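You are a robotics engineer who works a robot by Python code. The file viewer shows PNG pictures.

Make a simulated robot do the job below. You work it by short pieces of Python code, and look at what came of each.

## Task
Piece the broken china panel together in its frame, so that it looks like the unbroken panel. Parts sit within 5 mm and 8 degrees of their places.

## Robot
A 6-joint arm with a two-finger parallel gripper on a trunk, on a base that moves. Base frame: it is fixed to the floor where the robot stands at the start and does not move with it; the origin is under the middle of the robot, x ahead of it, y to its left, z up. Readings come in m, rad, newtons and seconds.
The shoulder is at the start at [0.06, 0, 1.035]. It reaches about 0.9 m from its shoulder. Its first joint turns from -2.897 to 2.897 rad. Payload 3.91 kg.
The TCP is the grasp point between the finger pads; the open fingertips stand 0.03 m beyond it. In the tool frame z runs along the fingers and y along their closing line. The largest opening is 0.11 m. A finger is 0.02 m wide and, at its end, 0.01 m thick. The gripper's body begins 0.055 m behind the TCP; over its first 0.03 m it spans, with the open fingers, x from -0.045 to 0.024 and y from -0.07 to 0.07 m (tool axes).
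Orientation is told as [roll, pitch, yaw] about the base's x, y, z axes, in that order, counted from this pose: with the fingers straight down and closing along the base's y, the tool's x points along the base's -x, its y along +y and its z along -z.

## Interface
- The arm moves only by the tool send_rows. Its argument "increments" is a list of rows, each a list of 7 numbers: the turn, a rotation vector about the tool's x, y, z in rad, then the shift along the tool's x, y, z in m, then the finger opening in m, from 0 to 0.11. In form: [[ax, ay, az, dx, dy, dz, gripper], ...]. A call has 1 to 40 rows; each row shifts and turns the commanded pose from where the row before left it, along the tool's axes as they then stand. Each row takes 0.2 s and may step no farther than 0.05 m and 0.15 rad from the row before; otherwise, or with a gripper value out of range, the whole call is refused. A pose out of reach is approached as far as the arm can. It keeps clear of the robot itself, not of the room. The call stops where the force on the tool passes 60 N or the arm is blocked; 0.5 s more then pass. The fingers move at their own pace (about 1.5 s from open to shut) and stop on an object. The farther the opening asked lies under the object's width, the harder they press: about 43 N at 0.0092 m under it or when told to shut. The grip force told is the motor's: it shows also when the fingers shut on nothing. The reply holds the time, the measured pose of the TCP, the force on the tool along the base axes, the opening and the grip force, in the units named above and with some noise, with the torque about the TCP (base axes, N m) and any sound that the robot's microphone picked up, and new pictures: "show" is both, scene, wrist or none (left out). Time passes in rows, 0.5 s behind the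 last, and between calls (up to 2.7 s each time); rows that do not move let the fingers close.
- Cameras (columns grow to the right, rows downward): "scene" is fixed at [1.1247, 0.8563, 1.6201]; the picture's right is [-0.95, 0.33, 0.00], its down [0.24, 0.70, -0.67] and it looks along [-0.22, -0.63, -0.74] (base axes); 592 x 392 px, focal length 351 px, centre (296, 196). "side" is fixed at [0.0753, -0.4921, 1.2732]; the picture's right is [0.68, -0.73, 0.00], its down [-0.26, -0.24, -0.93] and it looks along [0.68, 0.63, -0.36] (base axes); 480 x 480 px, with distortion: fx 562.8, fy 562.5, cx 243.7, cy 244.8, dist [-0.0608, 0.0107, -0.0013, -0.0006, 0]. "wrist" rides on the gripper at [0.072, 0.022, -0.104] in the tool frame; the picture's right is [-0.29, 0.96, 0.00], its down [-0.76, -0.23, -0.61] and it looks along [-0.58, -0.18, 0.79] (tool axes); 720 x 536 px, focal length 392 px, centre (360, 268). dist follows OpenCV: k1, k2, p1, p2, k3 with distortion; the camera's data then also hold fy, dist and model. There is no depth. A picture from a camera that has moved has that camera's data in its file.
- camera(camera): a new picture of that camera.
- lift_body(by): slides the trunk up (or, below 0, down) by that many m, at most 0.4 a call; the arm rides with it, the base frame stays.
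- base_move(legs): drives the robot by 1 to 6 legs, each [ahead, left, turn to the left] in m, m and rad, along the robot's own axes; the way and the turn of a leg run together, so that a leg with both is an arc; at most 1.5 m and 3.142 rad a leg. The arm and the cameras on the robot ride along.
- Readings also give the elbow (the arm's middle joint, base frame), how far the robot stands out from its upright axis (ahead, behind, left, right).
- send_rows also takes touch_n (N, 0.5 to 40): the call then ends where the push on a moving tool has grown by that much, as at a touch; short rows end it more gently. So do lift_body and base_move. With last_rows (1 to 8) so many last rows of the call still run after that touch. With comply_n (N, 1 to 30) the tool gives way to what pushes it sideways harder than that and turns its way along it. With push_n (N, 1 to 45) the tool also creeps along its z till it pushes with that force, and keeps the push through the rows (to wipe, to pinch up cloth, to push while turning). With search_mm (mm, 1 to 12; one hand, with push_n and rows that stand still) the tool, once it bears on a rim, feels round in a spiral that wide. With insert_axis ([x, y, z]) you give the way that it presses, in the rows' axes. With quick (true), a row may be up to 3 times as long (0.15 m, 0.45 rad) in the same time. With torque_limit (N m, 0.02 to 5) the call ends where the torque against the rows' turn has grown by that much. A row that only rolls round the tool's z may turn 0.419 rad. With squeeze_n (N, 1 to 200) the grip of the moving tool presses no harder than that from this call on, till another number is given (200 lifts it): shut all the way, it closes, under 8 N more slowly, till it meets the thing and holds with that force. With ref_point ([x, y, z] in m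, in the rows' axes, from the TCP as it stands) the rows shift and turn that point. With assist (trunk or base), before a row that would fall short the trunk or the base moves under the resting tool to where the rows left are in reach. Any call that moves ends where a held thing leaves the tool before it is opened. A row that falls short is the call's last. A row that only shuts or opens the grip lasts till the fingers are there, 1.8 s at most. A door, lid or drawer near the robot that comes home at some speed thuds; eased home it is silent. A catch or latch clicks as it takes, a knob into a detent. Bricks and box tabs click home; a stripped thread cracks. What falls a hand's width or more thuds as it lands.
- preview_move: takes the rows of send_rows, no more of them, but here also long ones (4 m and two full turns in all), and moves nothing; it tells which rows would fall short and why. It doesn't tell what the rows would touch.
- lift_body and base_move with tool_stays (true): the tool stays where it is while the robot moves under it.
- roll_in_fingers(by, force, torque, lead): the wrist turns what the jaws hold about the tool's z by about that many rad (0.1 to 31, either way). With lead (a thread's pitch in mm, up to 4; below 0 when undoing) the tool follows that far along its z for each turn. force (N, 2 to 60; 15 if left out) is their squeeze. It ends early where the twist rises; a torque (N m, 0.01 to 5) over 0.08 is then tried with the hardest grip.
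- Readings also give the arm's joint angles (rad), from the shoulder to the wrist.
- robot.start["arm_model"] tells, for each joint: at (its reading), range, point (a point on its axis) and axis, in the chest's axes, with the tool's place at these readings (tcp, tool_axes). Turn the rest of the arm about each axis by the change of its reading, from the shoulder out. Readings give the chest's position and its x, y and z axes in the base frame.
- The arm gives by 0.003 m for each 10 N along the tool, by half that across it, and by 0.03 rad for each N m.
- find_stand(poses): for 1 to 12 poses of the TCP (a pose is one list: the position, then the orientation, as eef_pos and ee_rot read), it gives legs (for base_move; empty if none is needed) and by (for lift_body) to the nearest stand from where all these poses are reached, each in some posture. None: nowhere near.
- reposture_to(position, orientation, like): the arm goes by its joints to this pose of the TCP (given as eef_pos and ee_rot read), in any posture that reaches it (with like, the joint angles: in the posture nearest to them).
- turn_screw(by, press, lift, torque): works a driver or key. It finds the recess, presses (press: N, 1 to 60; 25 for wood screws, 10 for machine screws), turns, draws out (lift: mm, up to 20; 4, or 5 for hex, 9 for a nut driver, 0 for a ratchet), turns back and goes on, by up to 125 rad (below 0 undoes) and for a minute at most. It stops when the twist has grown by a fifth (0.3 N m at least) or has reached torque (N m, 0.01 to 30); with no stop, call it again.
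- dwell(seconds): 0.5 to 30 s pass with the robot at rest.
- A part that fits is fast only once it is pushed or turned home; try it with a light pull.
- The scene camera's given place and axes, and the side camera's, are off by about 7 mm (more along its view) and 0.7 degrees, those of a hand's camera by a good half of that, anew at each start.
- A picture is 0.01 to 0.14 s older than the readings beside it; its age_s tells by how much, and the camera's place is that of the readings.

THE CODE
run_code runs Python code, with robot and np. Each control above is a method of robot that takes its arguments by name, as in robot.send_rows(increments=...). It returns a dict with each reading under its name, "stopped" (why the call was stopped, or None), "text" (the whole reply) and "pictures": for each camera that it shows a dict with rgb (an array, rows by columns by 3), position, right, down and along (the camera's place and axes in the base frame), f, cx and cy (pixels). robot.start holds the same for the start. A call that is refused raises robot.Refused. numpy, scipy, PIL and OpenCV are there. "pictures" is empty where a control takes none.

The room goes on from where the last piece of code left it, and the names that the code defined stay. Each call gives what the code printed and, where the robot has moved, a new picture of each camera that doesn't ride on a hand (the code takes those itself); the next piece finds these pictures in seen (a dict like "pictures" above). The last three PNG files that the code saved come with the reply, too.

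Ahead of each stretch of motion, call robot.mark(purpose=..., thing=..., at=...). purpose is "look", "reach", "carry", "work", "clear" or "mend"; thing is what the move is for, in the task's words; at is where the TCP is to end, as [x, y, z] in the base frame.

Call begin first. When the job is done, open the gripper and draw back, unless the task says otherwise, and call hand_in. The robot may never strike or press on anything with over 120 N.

Request:
begin()

```text
The code runs in /workdir/runs/start0.
time: 0.0
eef_pos: [0.3605, -0.0599, 1.1149]
ee_rot: [-0.001, 0.001, 0.001]
ft_force: [-0.2, 0.0, -0.3]
ft_torque: [0.0, 0.0, 0.04]
finger_gap: 0.1102
grip_force: 0.1
joint angles: [0.197, 0.024, 0.0, 1.691, 0.0, 1.424, -0.197]
elbow: [0.0396, 0.0007, 1.4005]
trunk travel left (down, up): [-0.475, 0.115]
robot x, y, heading: [0.0, -0.0004, -0.003]
stands out: [0.407, 0.296, 0.296, 0.296]
chest position: [-0.0003, 0.0002, 1.0338]
chest axes: [[1.0, 0.0, -0.0001], [0.0, 1.0, -0.0004], [0.0001, 0.0004, 1.0]]
at 0 s; pictures: scene, side
```

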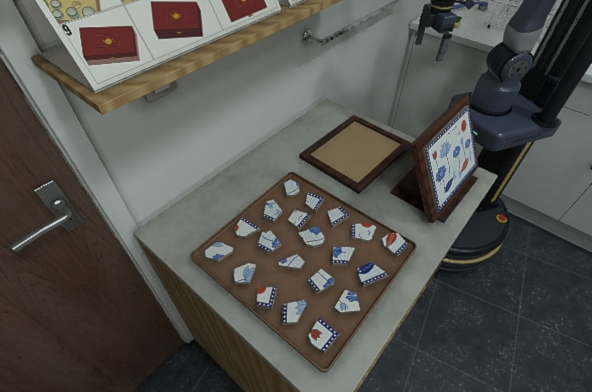

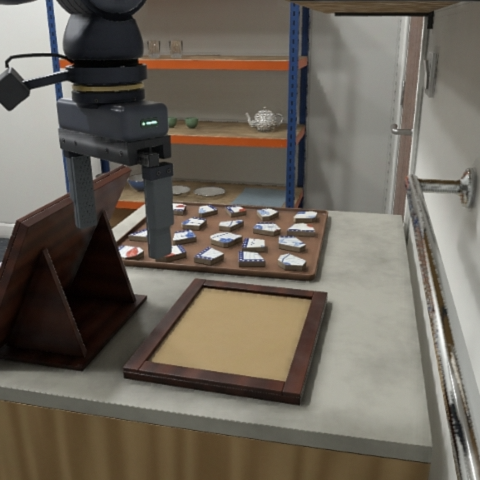

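```python
from PIL import Image
import cv2
print(robot.start.keys())
print(robot.start['arm_model'])
for k,v in robot.start['pictures'].items():
    print(k,{a:b for a,b in v.items() if a!='rgb'})
r=robot.camera(camera='wrist')
print(r.keys())
w=r['pictures']['wrist']
print({a:b for a,b in w.items() if a!='rgb'})
Image.fromarray(w['rgb']).save('w0.png')
s=robot.start['pictures']['scene']['rgb']
Image.fromarray(s).resize((592*3,392*3),Image.LANCZOS).save('s0.png')
s=robot.start['pictures']['side']['rgb']
Image.fromarray(s).resize((480*2,480*2),Image.LANCZOS).save('sd0.png')
```

```text
dict_keys(['stopped', 'text', 'time', 'eef_pos', 'ee_rot', 'ft_force', 'ft_torque', 'finger_gap', 'grip_force', 'joint angles', 'elbow', 'trunk travel left (down, up)', 'robot x, y, heading', 'stands out', 'chest position', 'chest axes', 'pictures', 'arm_model'])
{'at': [0.19652, 0.02496, 0.0, 1.69192, 0.0, 1.42471, -0.19652], 'range': [[-2.86234, 2.86234], [-1.46608, 2.05949], [0.0, 0.0], [0.03491, 2.6529], [-2.86234, 2.86234], [-2.00713, 2.00713], [-3.00197, 3.00197]], 'point': [[0.0599, -0.0003, -0.1655], [0.0598, -0.0004, 0.0002], [0.0625, -0.001, 0.1093], [0.0393, 0.0036, 0.3648], [0.1394, -0.0163, 0.3195], [0.3611, -0.0605, 0.2862], [0.3611, -0.0604, 0.2162]], 'axis': [[0.0001, 0.0004, -1.0], [0.1952, 0.9808, 0.0004], [0.0, 0.0, 0.0], [0.1952, 0.9808, 0.0004], [0.9703, -0.1931, -0.1455], [0.1952, 0.9808, 0.0003], [0.0001, 0.0003, -1.0]], 'slides': [False, False, False, False, False, False, False], 'tcp': [0.3611, -0.0604, 0.0812], 'tool_axes': [[-1.0, -0.0001, -0.0001], [-0.0001, 1.0, 0.0003], [0.0001, 0.0003, -1.0]]}
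scene {'position': array([1.1247, 0.8563, 1.6201]), 'right': array([-0.9454,  0.326 ,  0.    ]), 'down': array([ 0.2428,  0.7041, -0.6673]), 'along': array([-0.2175, -0.6308, -0.7448]), 'f': 351.3, 'cx': 296.0, 'cy': 196.0, 'age_s': 0.131}
wrist {'position': array([ 0.2881, -0.0379,  1.2194]), 'right': array([ 2.891e-01,  9.573e-01, -8.000e-04]), 'down': array([ 0.7599, -0.2291,  0.6083]), 'along': array([ 0.5822, -0.1765, -0.7937]), 'f': 391.8, 'cx': 360.0, 'cy': 268.0, 'age_s': 0.118}
side {'position': array([ 0.0753, -0.4921,  1.2732]), 'right': array([ 0.679 , -0.7341,  0.    ]), 'down': array([-0.2647, -0.2449, -0.9327]), 'along': array([ 0.6847,  0.6334, -0.3606]), 'f': 562.8, 'cx': 243.7, 'cy': 244.8, 'fy': 562.5, 'dist': array([-0.0608,  0.0107, -0.0013, -0.0006,  0.    ]), 'model': 'radial', 'age_s': 0.108}
dict_keys(['stopped', 'text', 'taken', 'pictures'])
{'position': array([ 0.2881, -0.0379,  1.2194]), 'right': array([ 2.891e-01,  9.573e-01, -8.000e-04]), 'down': array([ 0.7599, -0.2291,  0.6083]), 'along': array([ 0.5822, -0.1765, -0.7937]), 'f': 391.8, 'cx': 360.0, 'cy': 268.0, 'age_s': 0.118}
at 0 s; pictures: w0.png, s0.png, sd0.png
```

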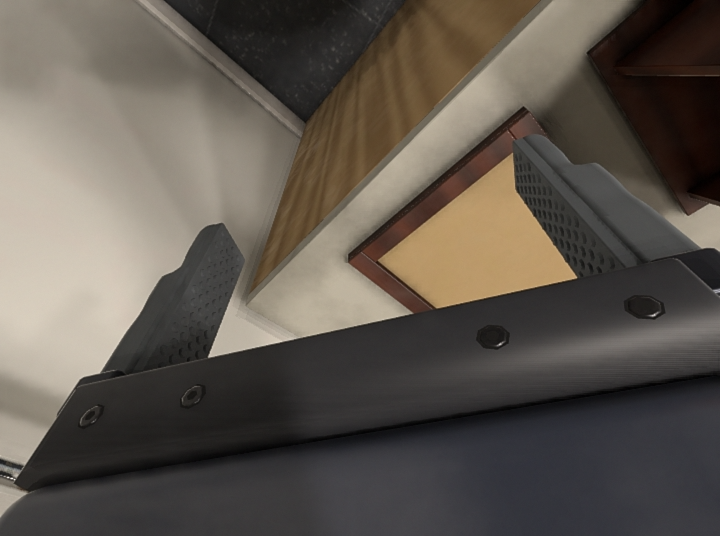

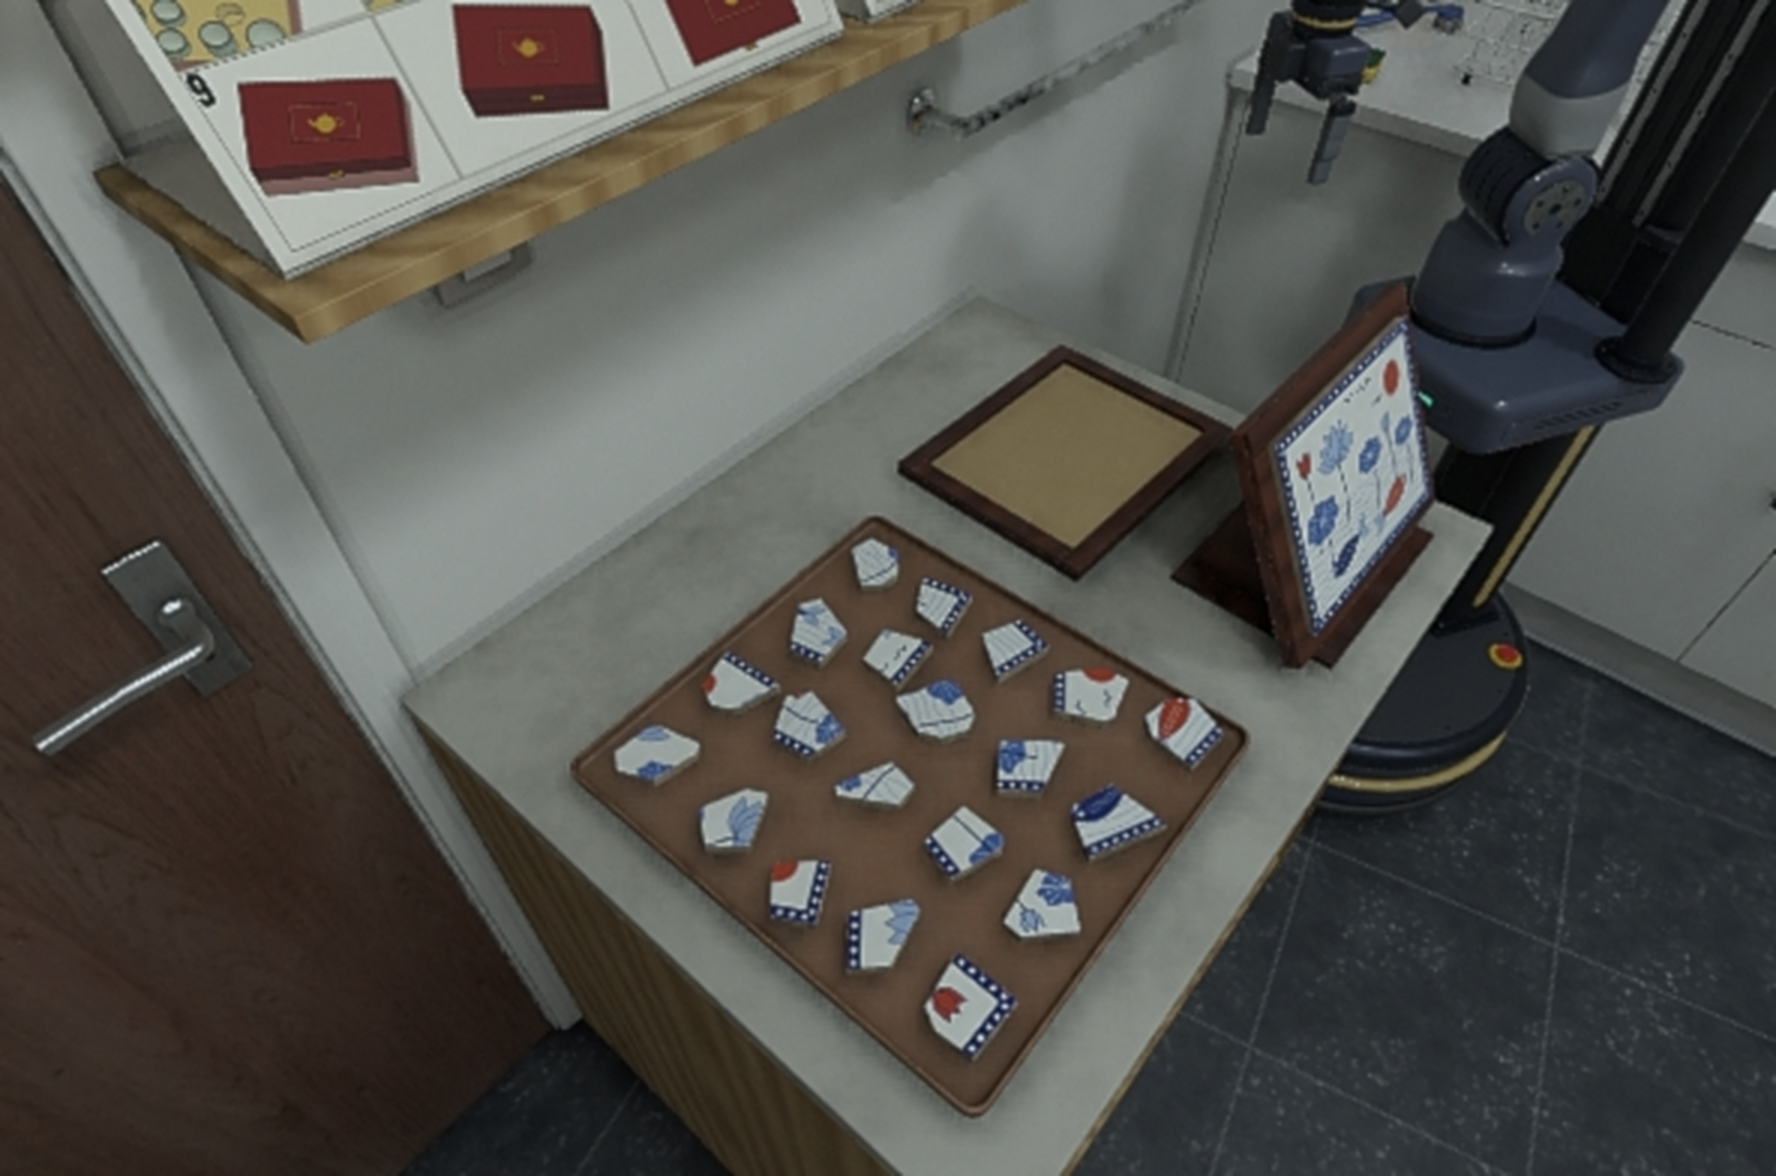

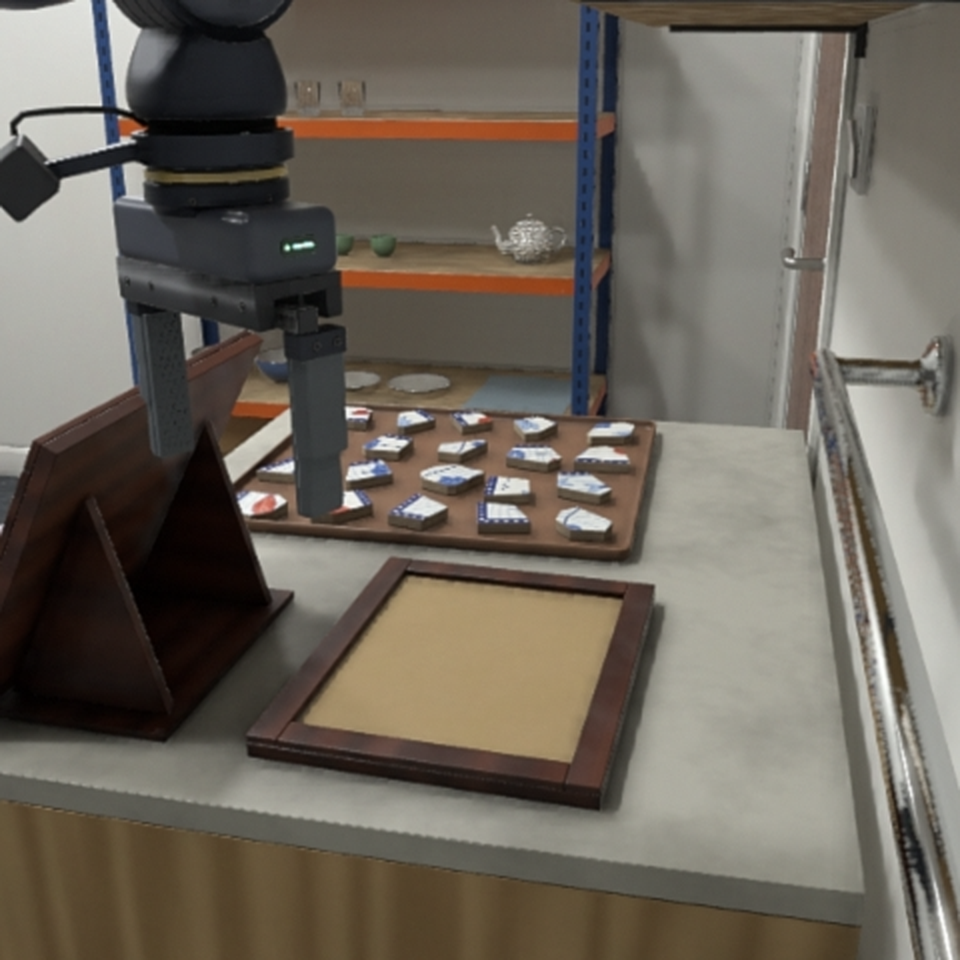

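```python
import time
def avg(cam,n=8):
    ims=[]
    for i in range(n):
        p=robot.camera(camera=cam)['pictures'][cam]
        ims.append(p['rgb'].astype(np.float32))
    p=dict(p); p['rgb']=np.mean(ims,0); p['sd']=np.std(ims,0).mean()
    return p
t=time.time()
S0=avg('scene',12); D0=avg('side',12)
print(time.time()-t,S0['sd'],D0['sd'])
def crop(img,x0,y0,x1,y1,k,name,gain=1.0):
    a=np.clip(img[y0:y1,x0:x1]*gain,0,255).astype(np.uint8)
    a=cv2.resize(a,None,fx=k,fy=k,interpolation=cv2.INTER_CUBIC)
    Image.fromarray(a).save(name)
crop(S0['rgb'],290,90,490,230,7,'a.png',1.4)
crop(S0['rgb'],185,165,425,380,6,'b.png',1.4)
crop(D0['rgb'],100,190,340,410,6,'c.png',1.1)
```

```text
11.190835237503052 0.7167178 0.7163112
at 0 s; pictures: a.png, b.png, c.png
```

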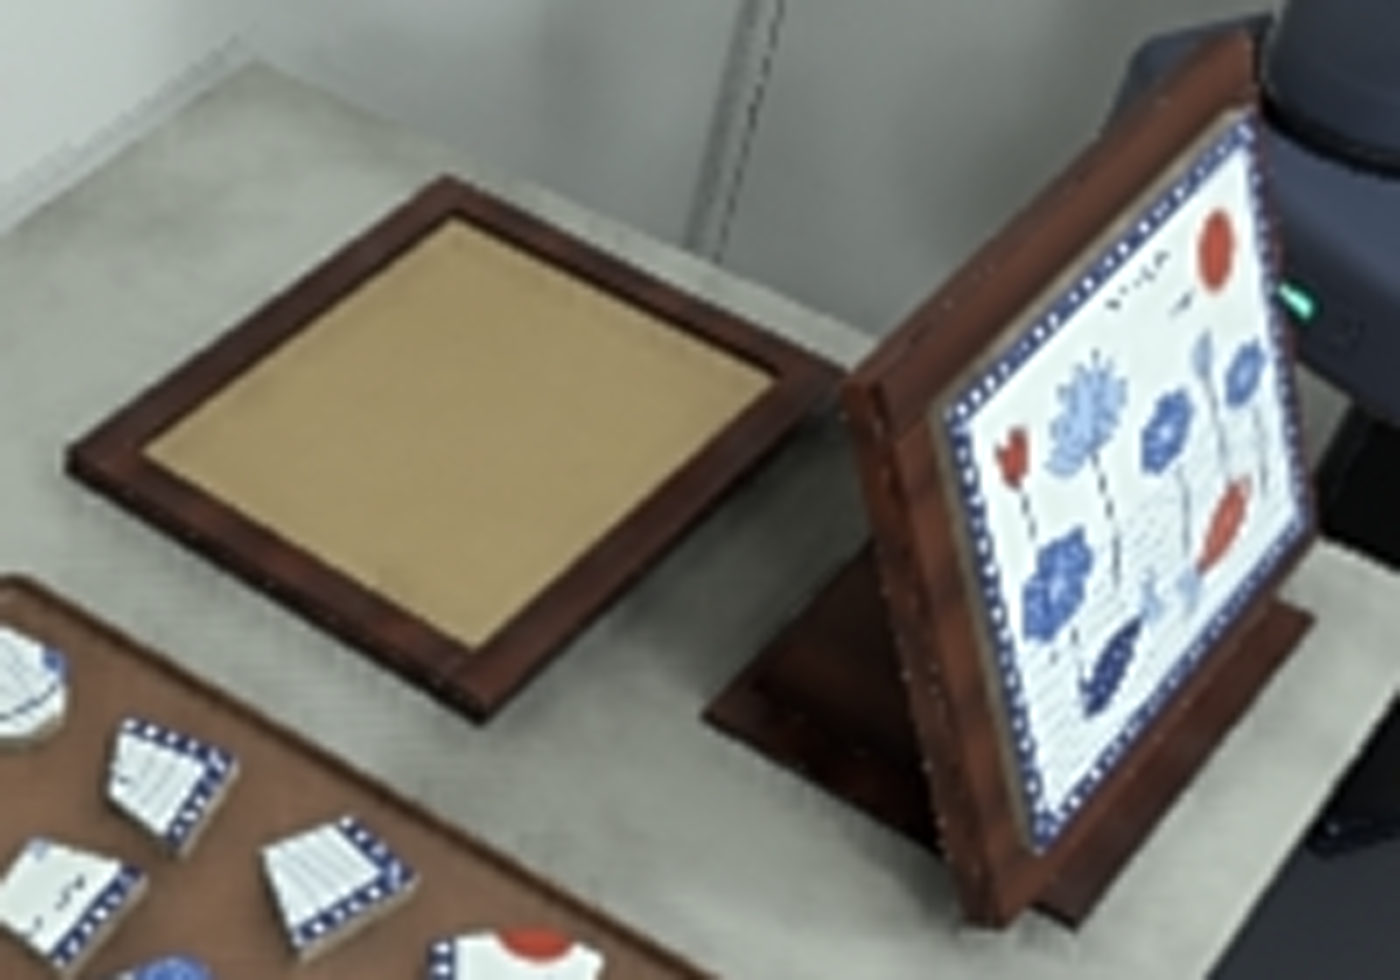

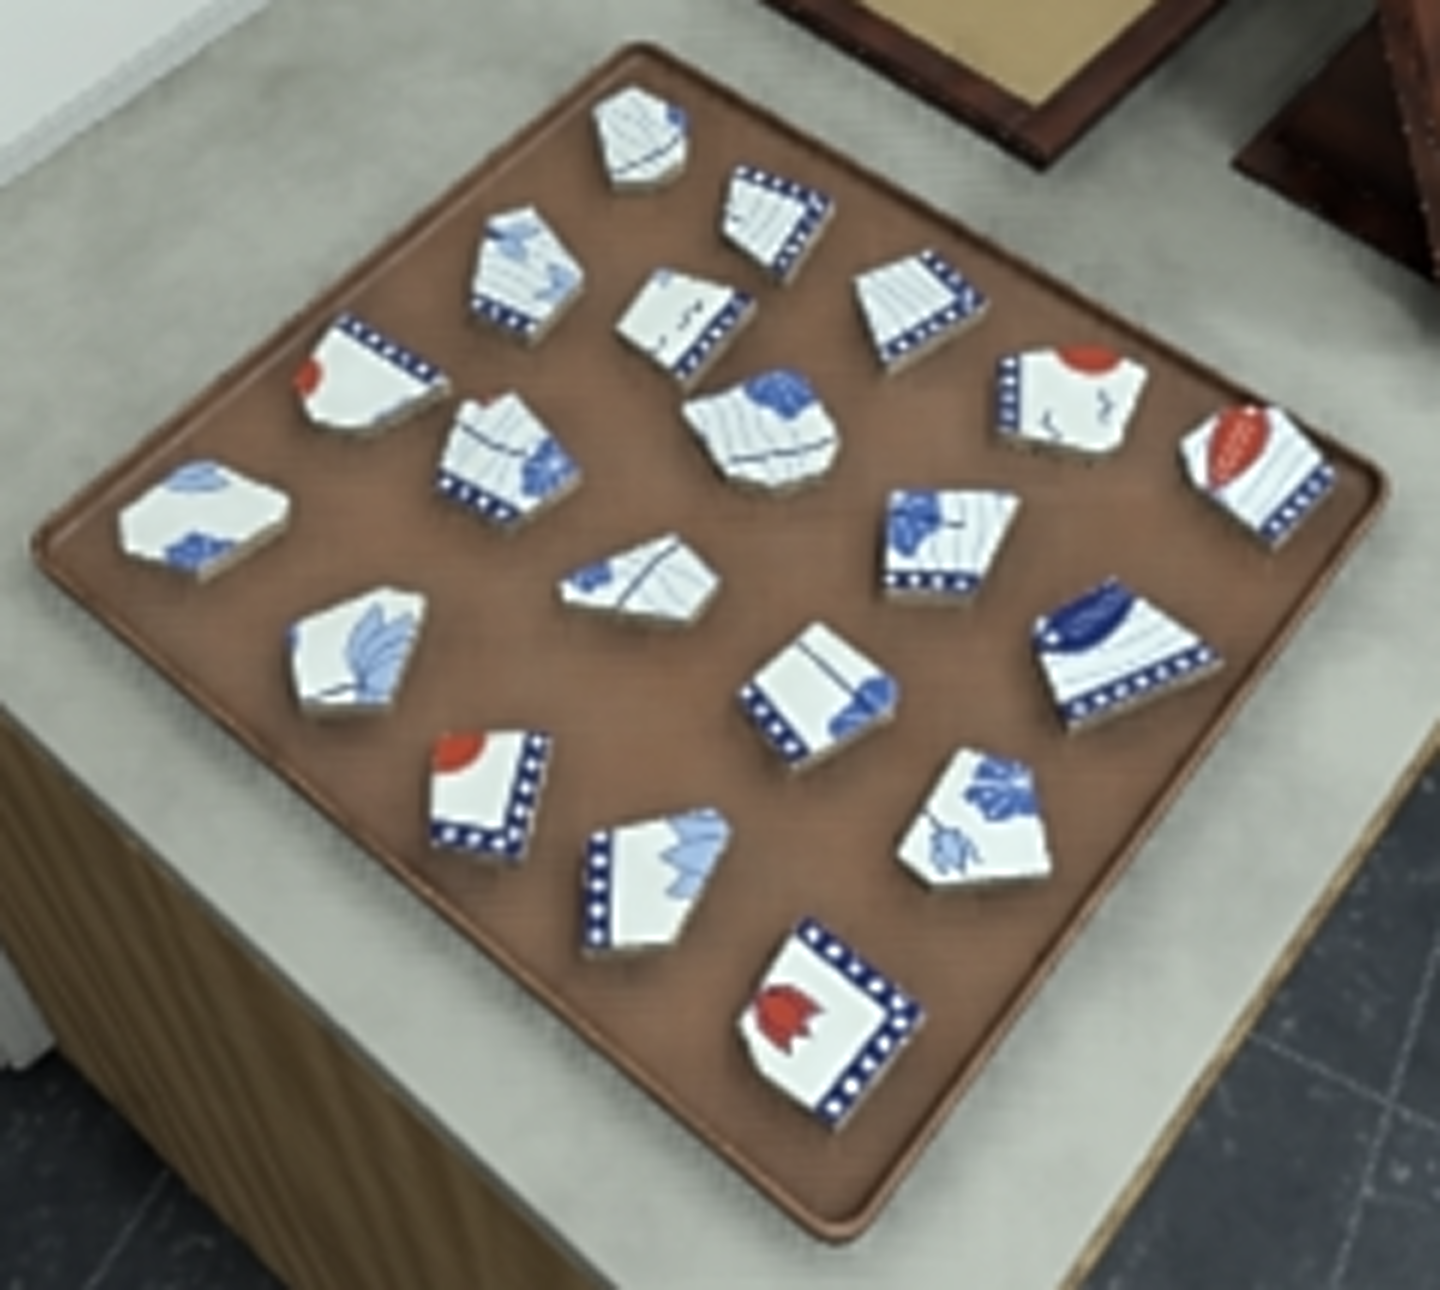

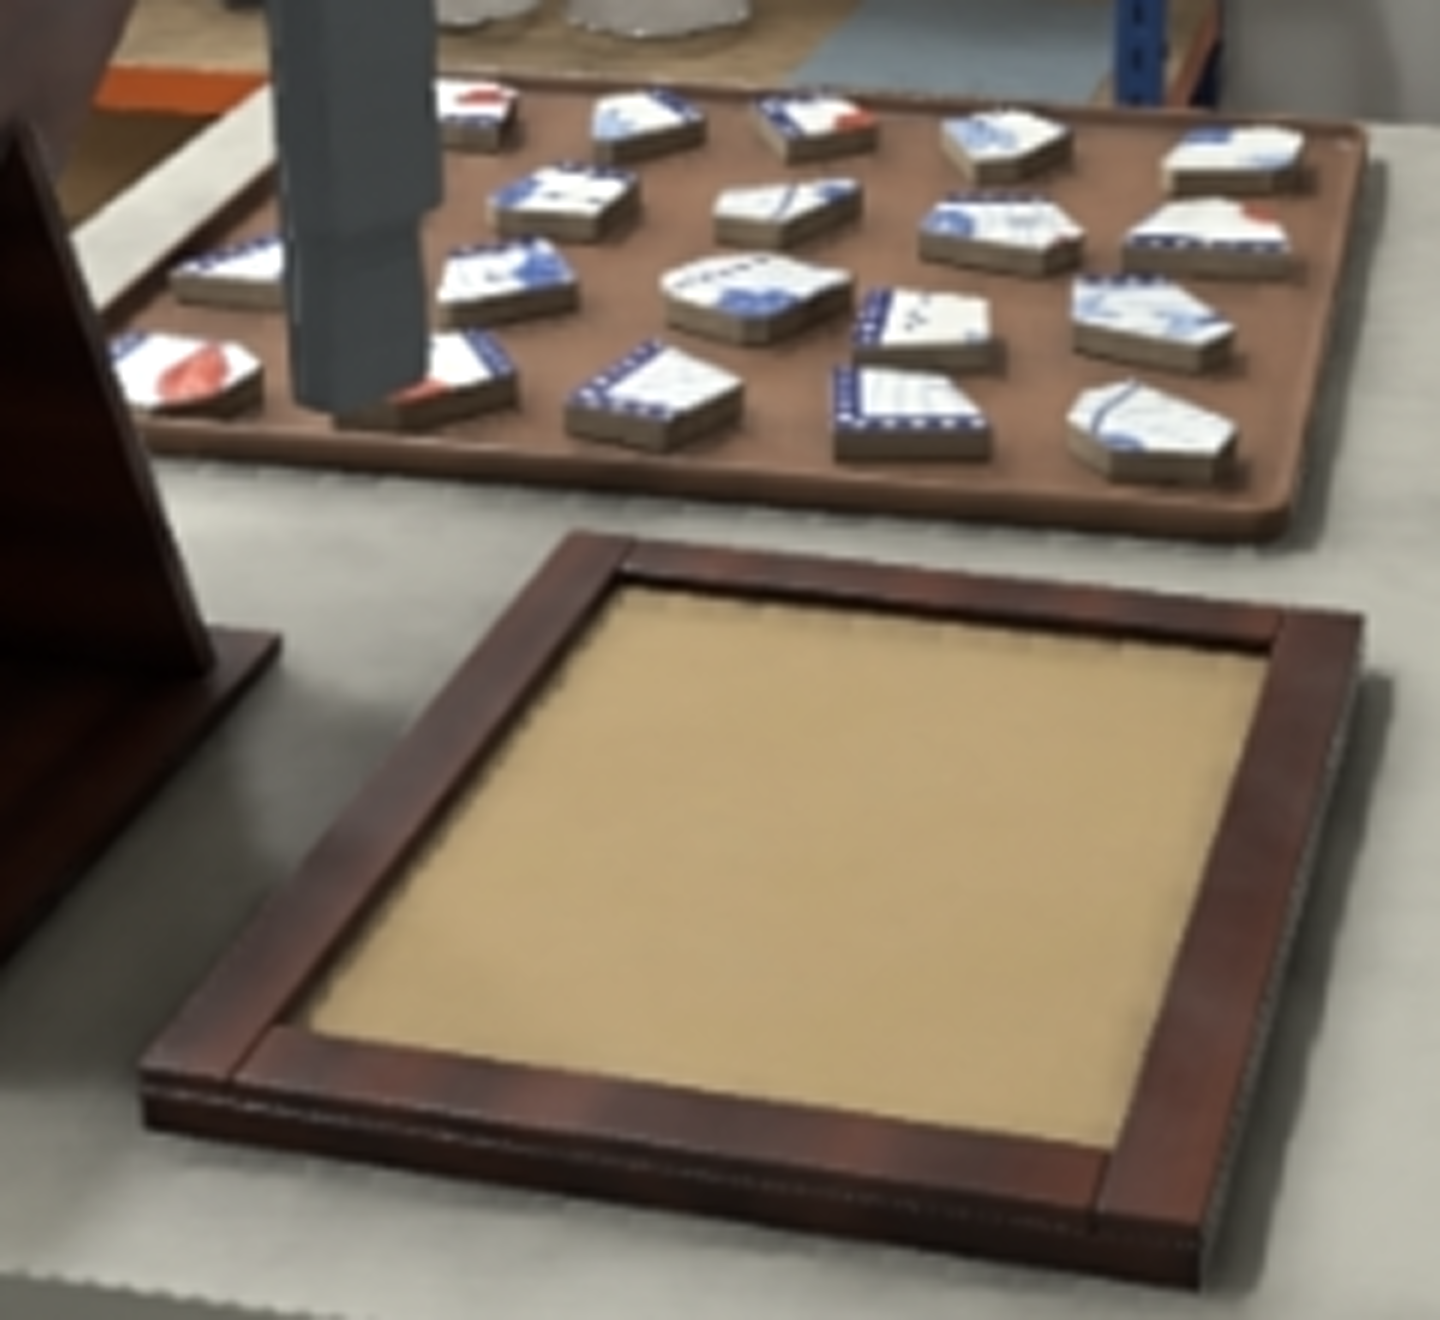

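```python
def Rm(c): return np.array([c['right'],c['down'],c['along']])
def proj(c,P):
    P=np.atleast_2d(P); q=(P-c['position'])@Rm(c).T
    x=q[:,0]/q[:,2]; y=q[:,1]/q[:,2]
    if 'dist' in c:
        k1,k2,p1,p2,k3=c['dist']; r2=x*x+y*y; f=1+k1*r2+k2*r2**2+k3*r2**3
        x,y=x*f+2*p1*x*y+p2*(r2+2*x*x), y*f+p1*(r2+2*y*y)+2*p2*x*y
    return np.stack([c['f']*x+c['cx'],c.get('fy',c['f'])*y+c['cy']],1)
def ray(c,uv):
    uv=np.atleast_2d(np.array(uv,float))
    x=(uv[:,0]-c['cx'])/c['f']; y=(uv[:,1]-c['cy'])/c.get('fy',c['f'])
    if 'dist' in c:
        k1,k2,p1,p2,k3=c['dist']; x0,y0=x.copy(),y.copy()
        for i in range(10):
            r2=x*x+y*y; f=1+k1*r2+k2*r2**2+k3*r2**3
            x,y=(x0-2*p1*x*y-p2*(r2+2*x*x))/f,(y0-p1*(r2+2*y*y)-2*p2*x*y)/f
    d=np.stack([x,y,np.ones_like(x)],1)@Rm(c)
    return d/np.linalg.norm(d,axis=1,keepdims=True)
def onz(c,uv,z):
    d=ray(c,uv); t=(z-c['position'][2])/d[:,2]
    return c['position']+d*t[:,None]
def tri(obs):
    A=np.zeros((3,3));b=np.zeros(3)
    for c,uv in obs:
        d=ray(c,uv)[0];M=np.eye(3)-np.outer(d,d);A+=M;b+=M@c['position']
    P=np.linalg.solve(A,b)
    return P,[np.round(proj(c,P)[0]-uv,2) for c,uv in obs]
sa=lambda x,y:np.array([290+x/7,90+y/7]); sb=lambda x,y:np.array([185+x/6,165+y/6]); sc=lambda x,y:np.array([100+x/6,190+y/6])
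pairs={'F_out_a':(sa(447,174),sc(1201,1228)),'F_out_b':(sa(66,449),sc(1364,617)),'F_out_c':(sa(482,708),sc(570,533)),'F_out_d':(sa(850,372),sc(140,1069)),
'tray_a':(sb(637,42),sc(1290,512)),'tray_b':(sb(30,545),sc(1366,126)),'easel':(sa(702,712),sc(281,634)),
'p_corner':(sb(832,200),sc(836,426)),'p_corner2':(sb(985,298),sc(567,409))}
for k,(a,b) in pairs.items():
    print(k,*tri([(S0,a),(D0,b)]))
```

```text
F_out_a [ 0.55765937 -0.1346006   0.83472002] [array([-1.73, -0.87]), array([-5.55,  1.66])]
F_out_b [0.82608394 0.00958555 0.83480515] [array([-1.56, -1.06]), array([-3.37,  1.45])]
F_out_c [0.7122413  0.22955561 0.83377122] [array([-1.96, -0.63]), array([-3.32,  0.44])]
F_out_d [0.44241036 0.0847274  0.83410051] [array([-2.17, -0.23]), array([-5.36, -0.03])]
tray_a [0.87907524 0.07627247 0.83018924] [array([-2.01, -1.33]), array([-3.8,  1.6])]
tray_b [1.22948513 0.28932662 0.83019383] [array([-2.03, -1.48]), array([-2.29,  1.25])]
easel [0.61818169 0.25630915 0.82449243] [array([-2.25, -0.43]), array([-3.88,  0.07])]
p_corner [0.82530084 0.22251383 0.8362232 ] [array([-2.06, -0.95]), array([-3.32,  0.83])]
p_corner2 [0.77915551 0.3039439  0.83431564] [array([-2.11, -0.72]), array([-3.13,  0.42])]
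at 0 s; pictures: none, as the robot has not moved
```

```python
def ortho(c,x0,x1,y0,y1,z,res,img=None,interp=cv2.INTER_CUBIC):
    # picture: x right, y up
    xs=np.arange(x0,x1,res)+res/2; ys=np.arange(y1,y0,-res)-res/2
    X,Y=np.meshgrid(xs,ys); P=np.stack([X.ravel(),Y.ravel(),np.full(X.size,z)],1)
    uv=proj(c,P).astype(np.float32)-0.5
    im=c['rgb'] if img is None else img
    return cv2.remap(im.astype(np.float32),uv[:,0].reshape(X.shape),uv[:,1].reshape(X.shape),interp)
def u8(a,g=1): return np.ascontiguousarray(np.clip(a*g,0,255).astype(np.uint8))
o=u8(ortho(S0,-0.3,1.5,-0.5,1.0,0.825,0.0015),1.4)
for x in np.arange(-0.2,1.5,0.2):
    cv2.line(o,(int((x+.3)/.0015),0),(int((x+.3)/.0015),1000),(255,255,0),1); cv2.putText(o,'%.1f'%x,(int((x+.3)/.0015)+2,15),0,0.5,(255,0,0),1)
for y in np.arange(-0.4,1.0,0.2):
    cv2.line(o,(0,int((1-y)/.0015)),(1200,int((1-y)/.0015)),(255,255,0),1); cv2.putText(o,'%.1f'%y,(2,int((1-y)/.0015)-2),0,0.5,(255,0,0),1)
Image.fromarray(o).save('a.png')
src=np.float32([sa(945,410),sa(1250,110),sa(1311,520),sa(1036,855)])-0.5
dst=np.float32([[50,50],[1050,50],[1050,850],[50,850]])
H=cv2.getPerspectiveTransform(src,dst)
ref=cv2.warpPerspective(S0['rgb'],H,(1100,900),flags=cv2.INTER_CUBIC)
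Image.fromarray(u8(ref,1.3)).save('b.png')
o=u8(ortho(S0,0.6,1.3,0.02,0.72,0.836,0.0005),1.4)
Image.fromarray(o).save('c.png')
```

```text
at 0 s; pictures: a.png, b.png, c.png
```

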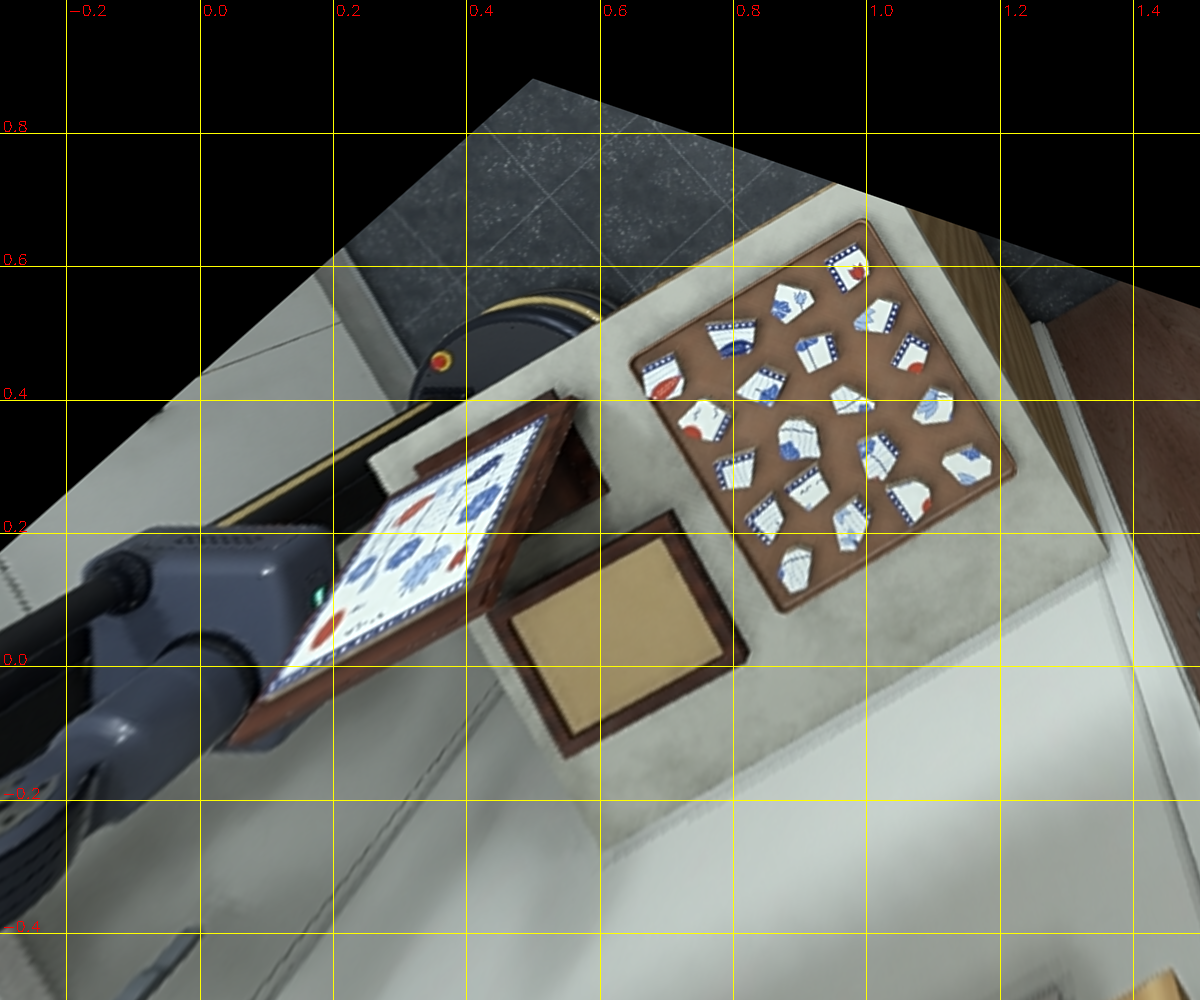

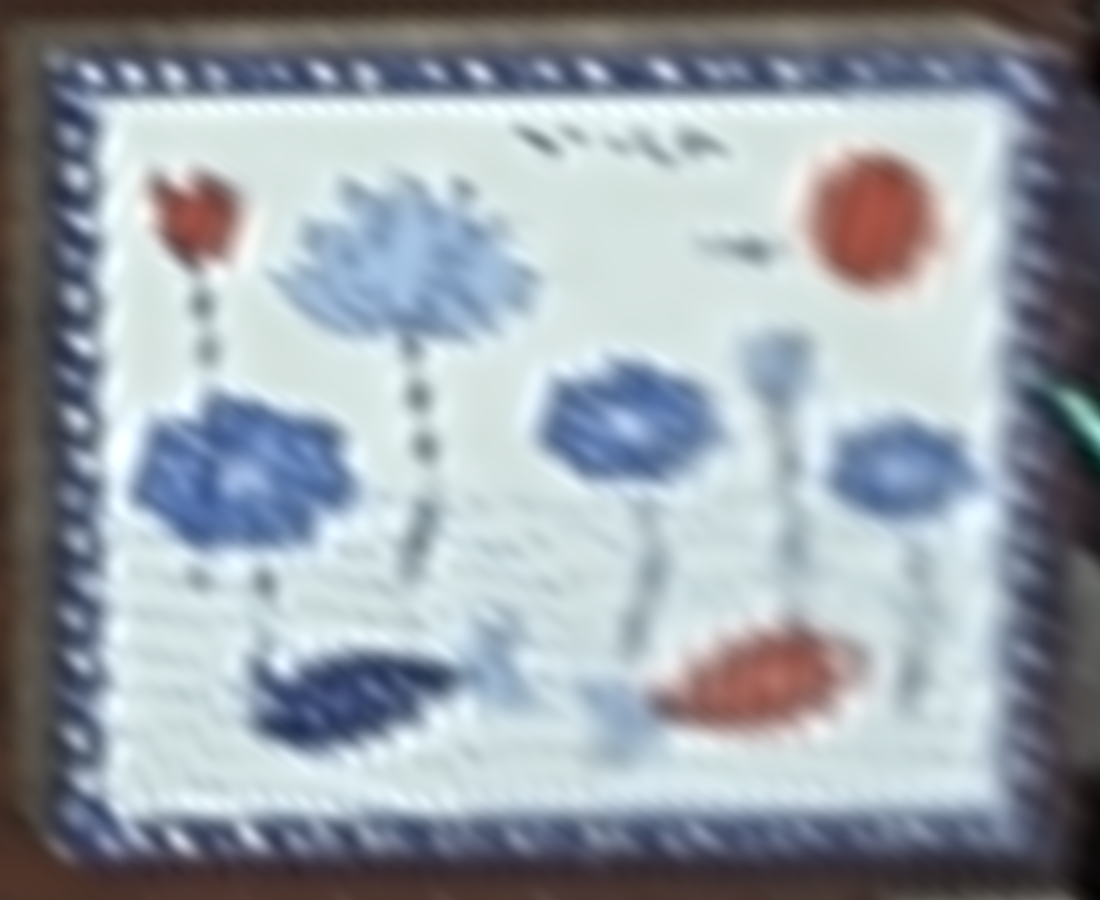

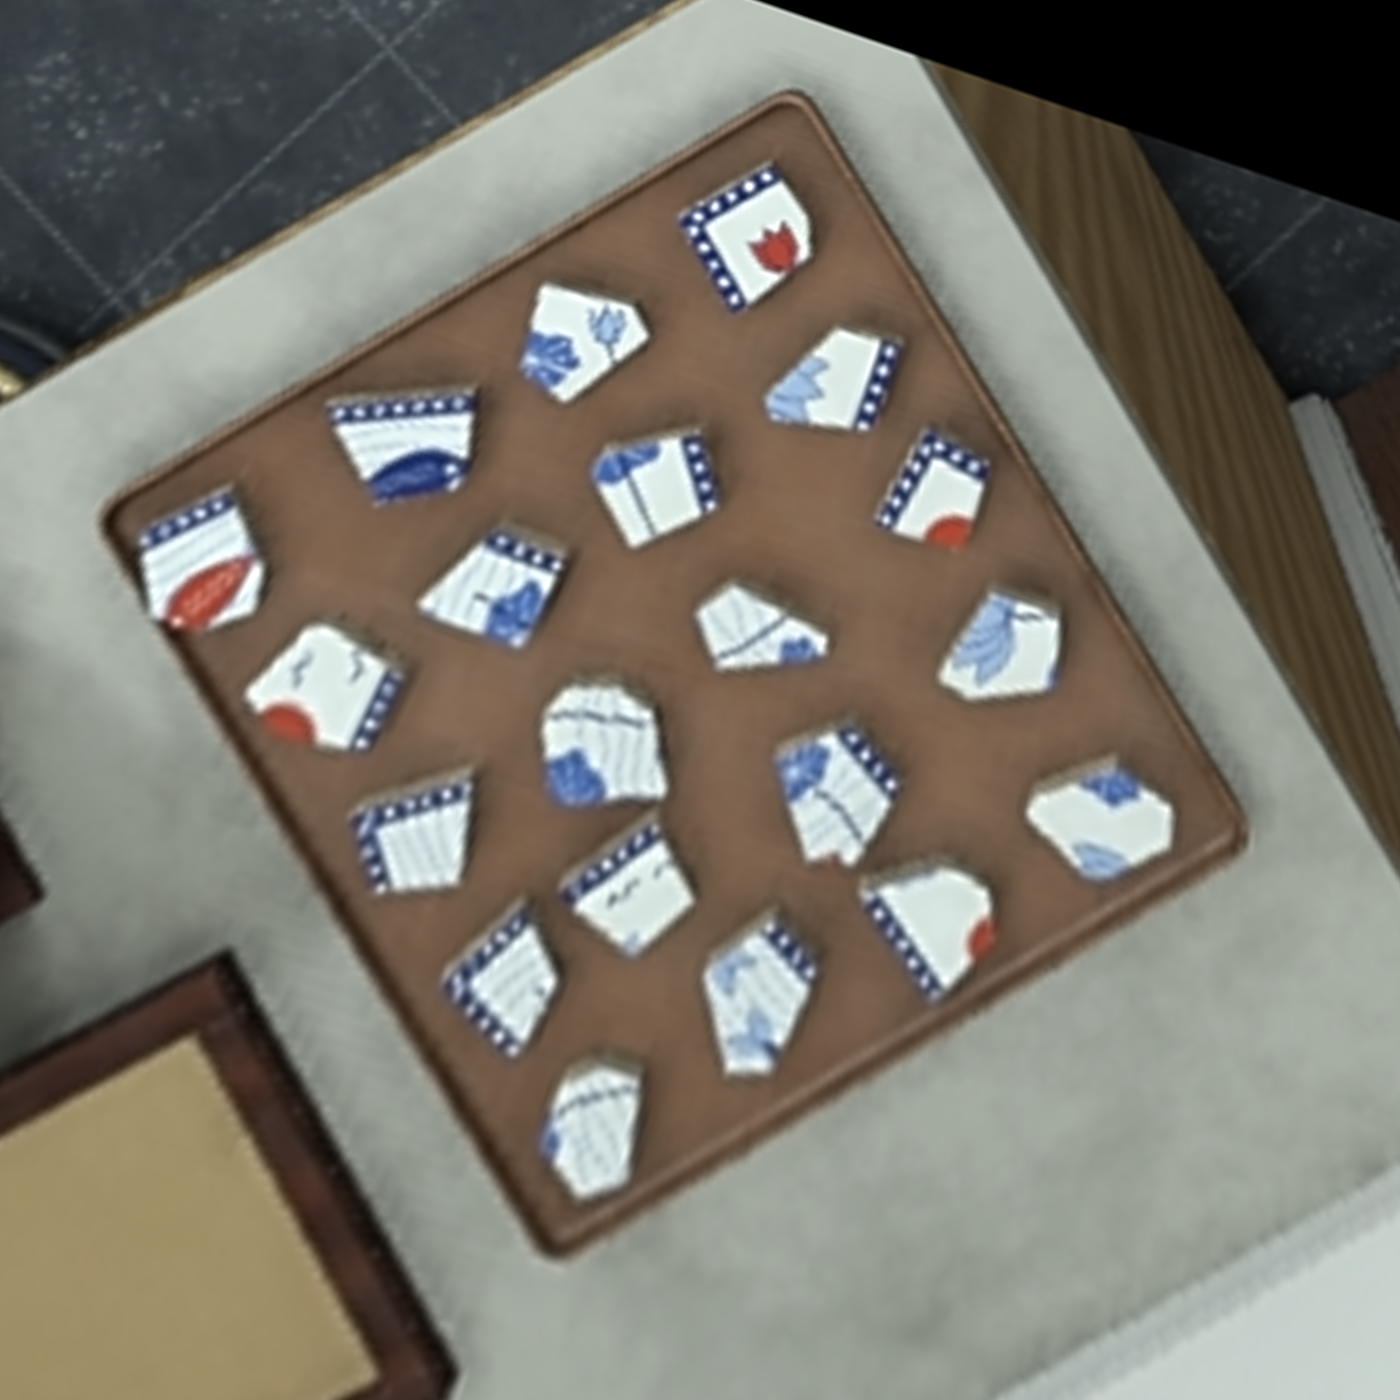

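```python
W0=avg('wrist',6)
crop(W0['rgb'],200,0,720,340,3,'a.png',1.3)
o=u8(ortho(S0,-1.6,1.9,-1.4,1.2,0.0,0.003),1.5)
for x in np.arange(-1.5,1.9,0.5):
    cv2.line(o,(int((x+1.6)/.003),0),(int((x+1.6)/.003),1000),(255,255,0),1); cv2.putText(o,'%.1f'%x,(int((x+1.6)/.003)+2,15),0,0.5,(255,0,0),1)
for y in np.arange(-1,1.2,0.5):
    cv2.line(o,(0,int((1.2-y)/.003)),(1200,int((1.2-y)/.003)),(255,255,0),1); cv2.putText(o,'%.1f'%y,(2,int((1.2-y)/.003)-2),0,0.5,(255,0,0),1)
cv2.circle(o,(int(1.6/.003),int(1.2/.003)),int(.296/.003),(0,255,0),1)
Image.fromarray(o).save('b.png')
crop(S0['rgb'],380,130,592,392,5,'c.png',2.0)
```

```text
at 0 s; pictures: a.png, b.png, c.png
```

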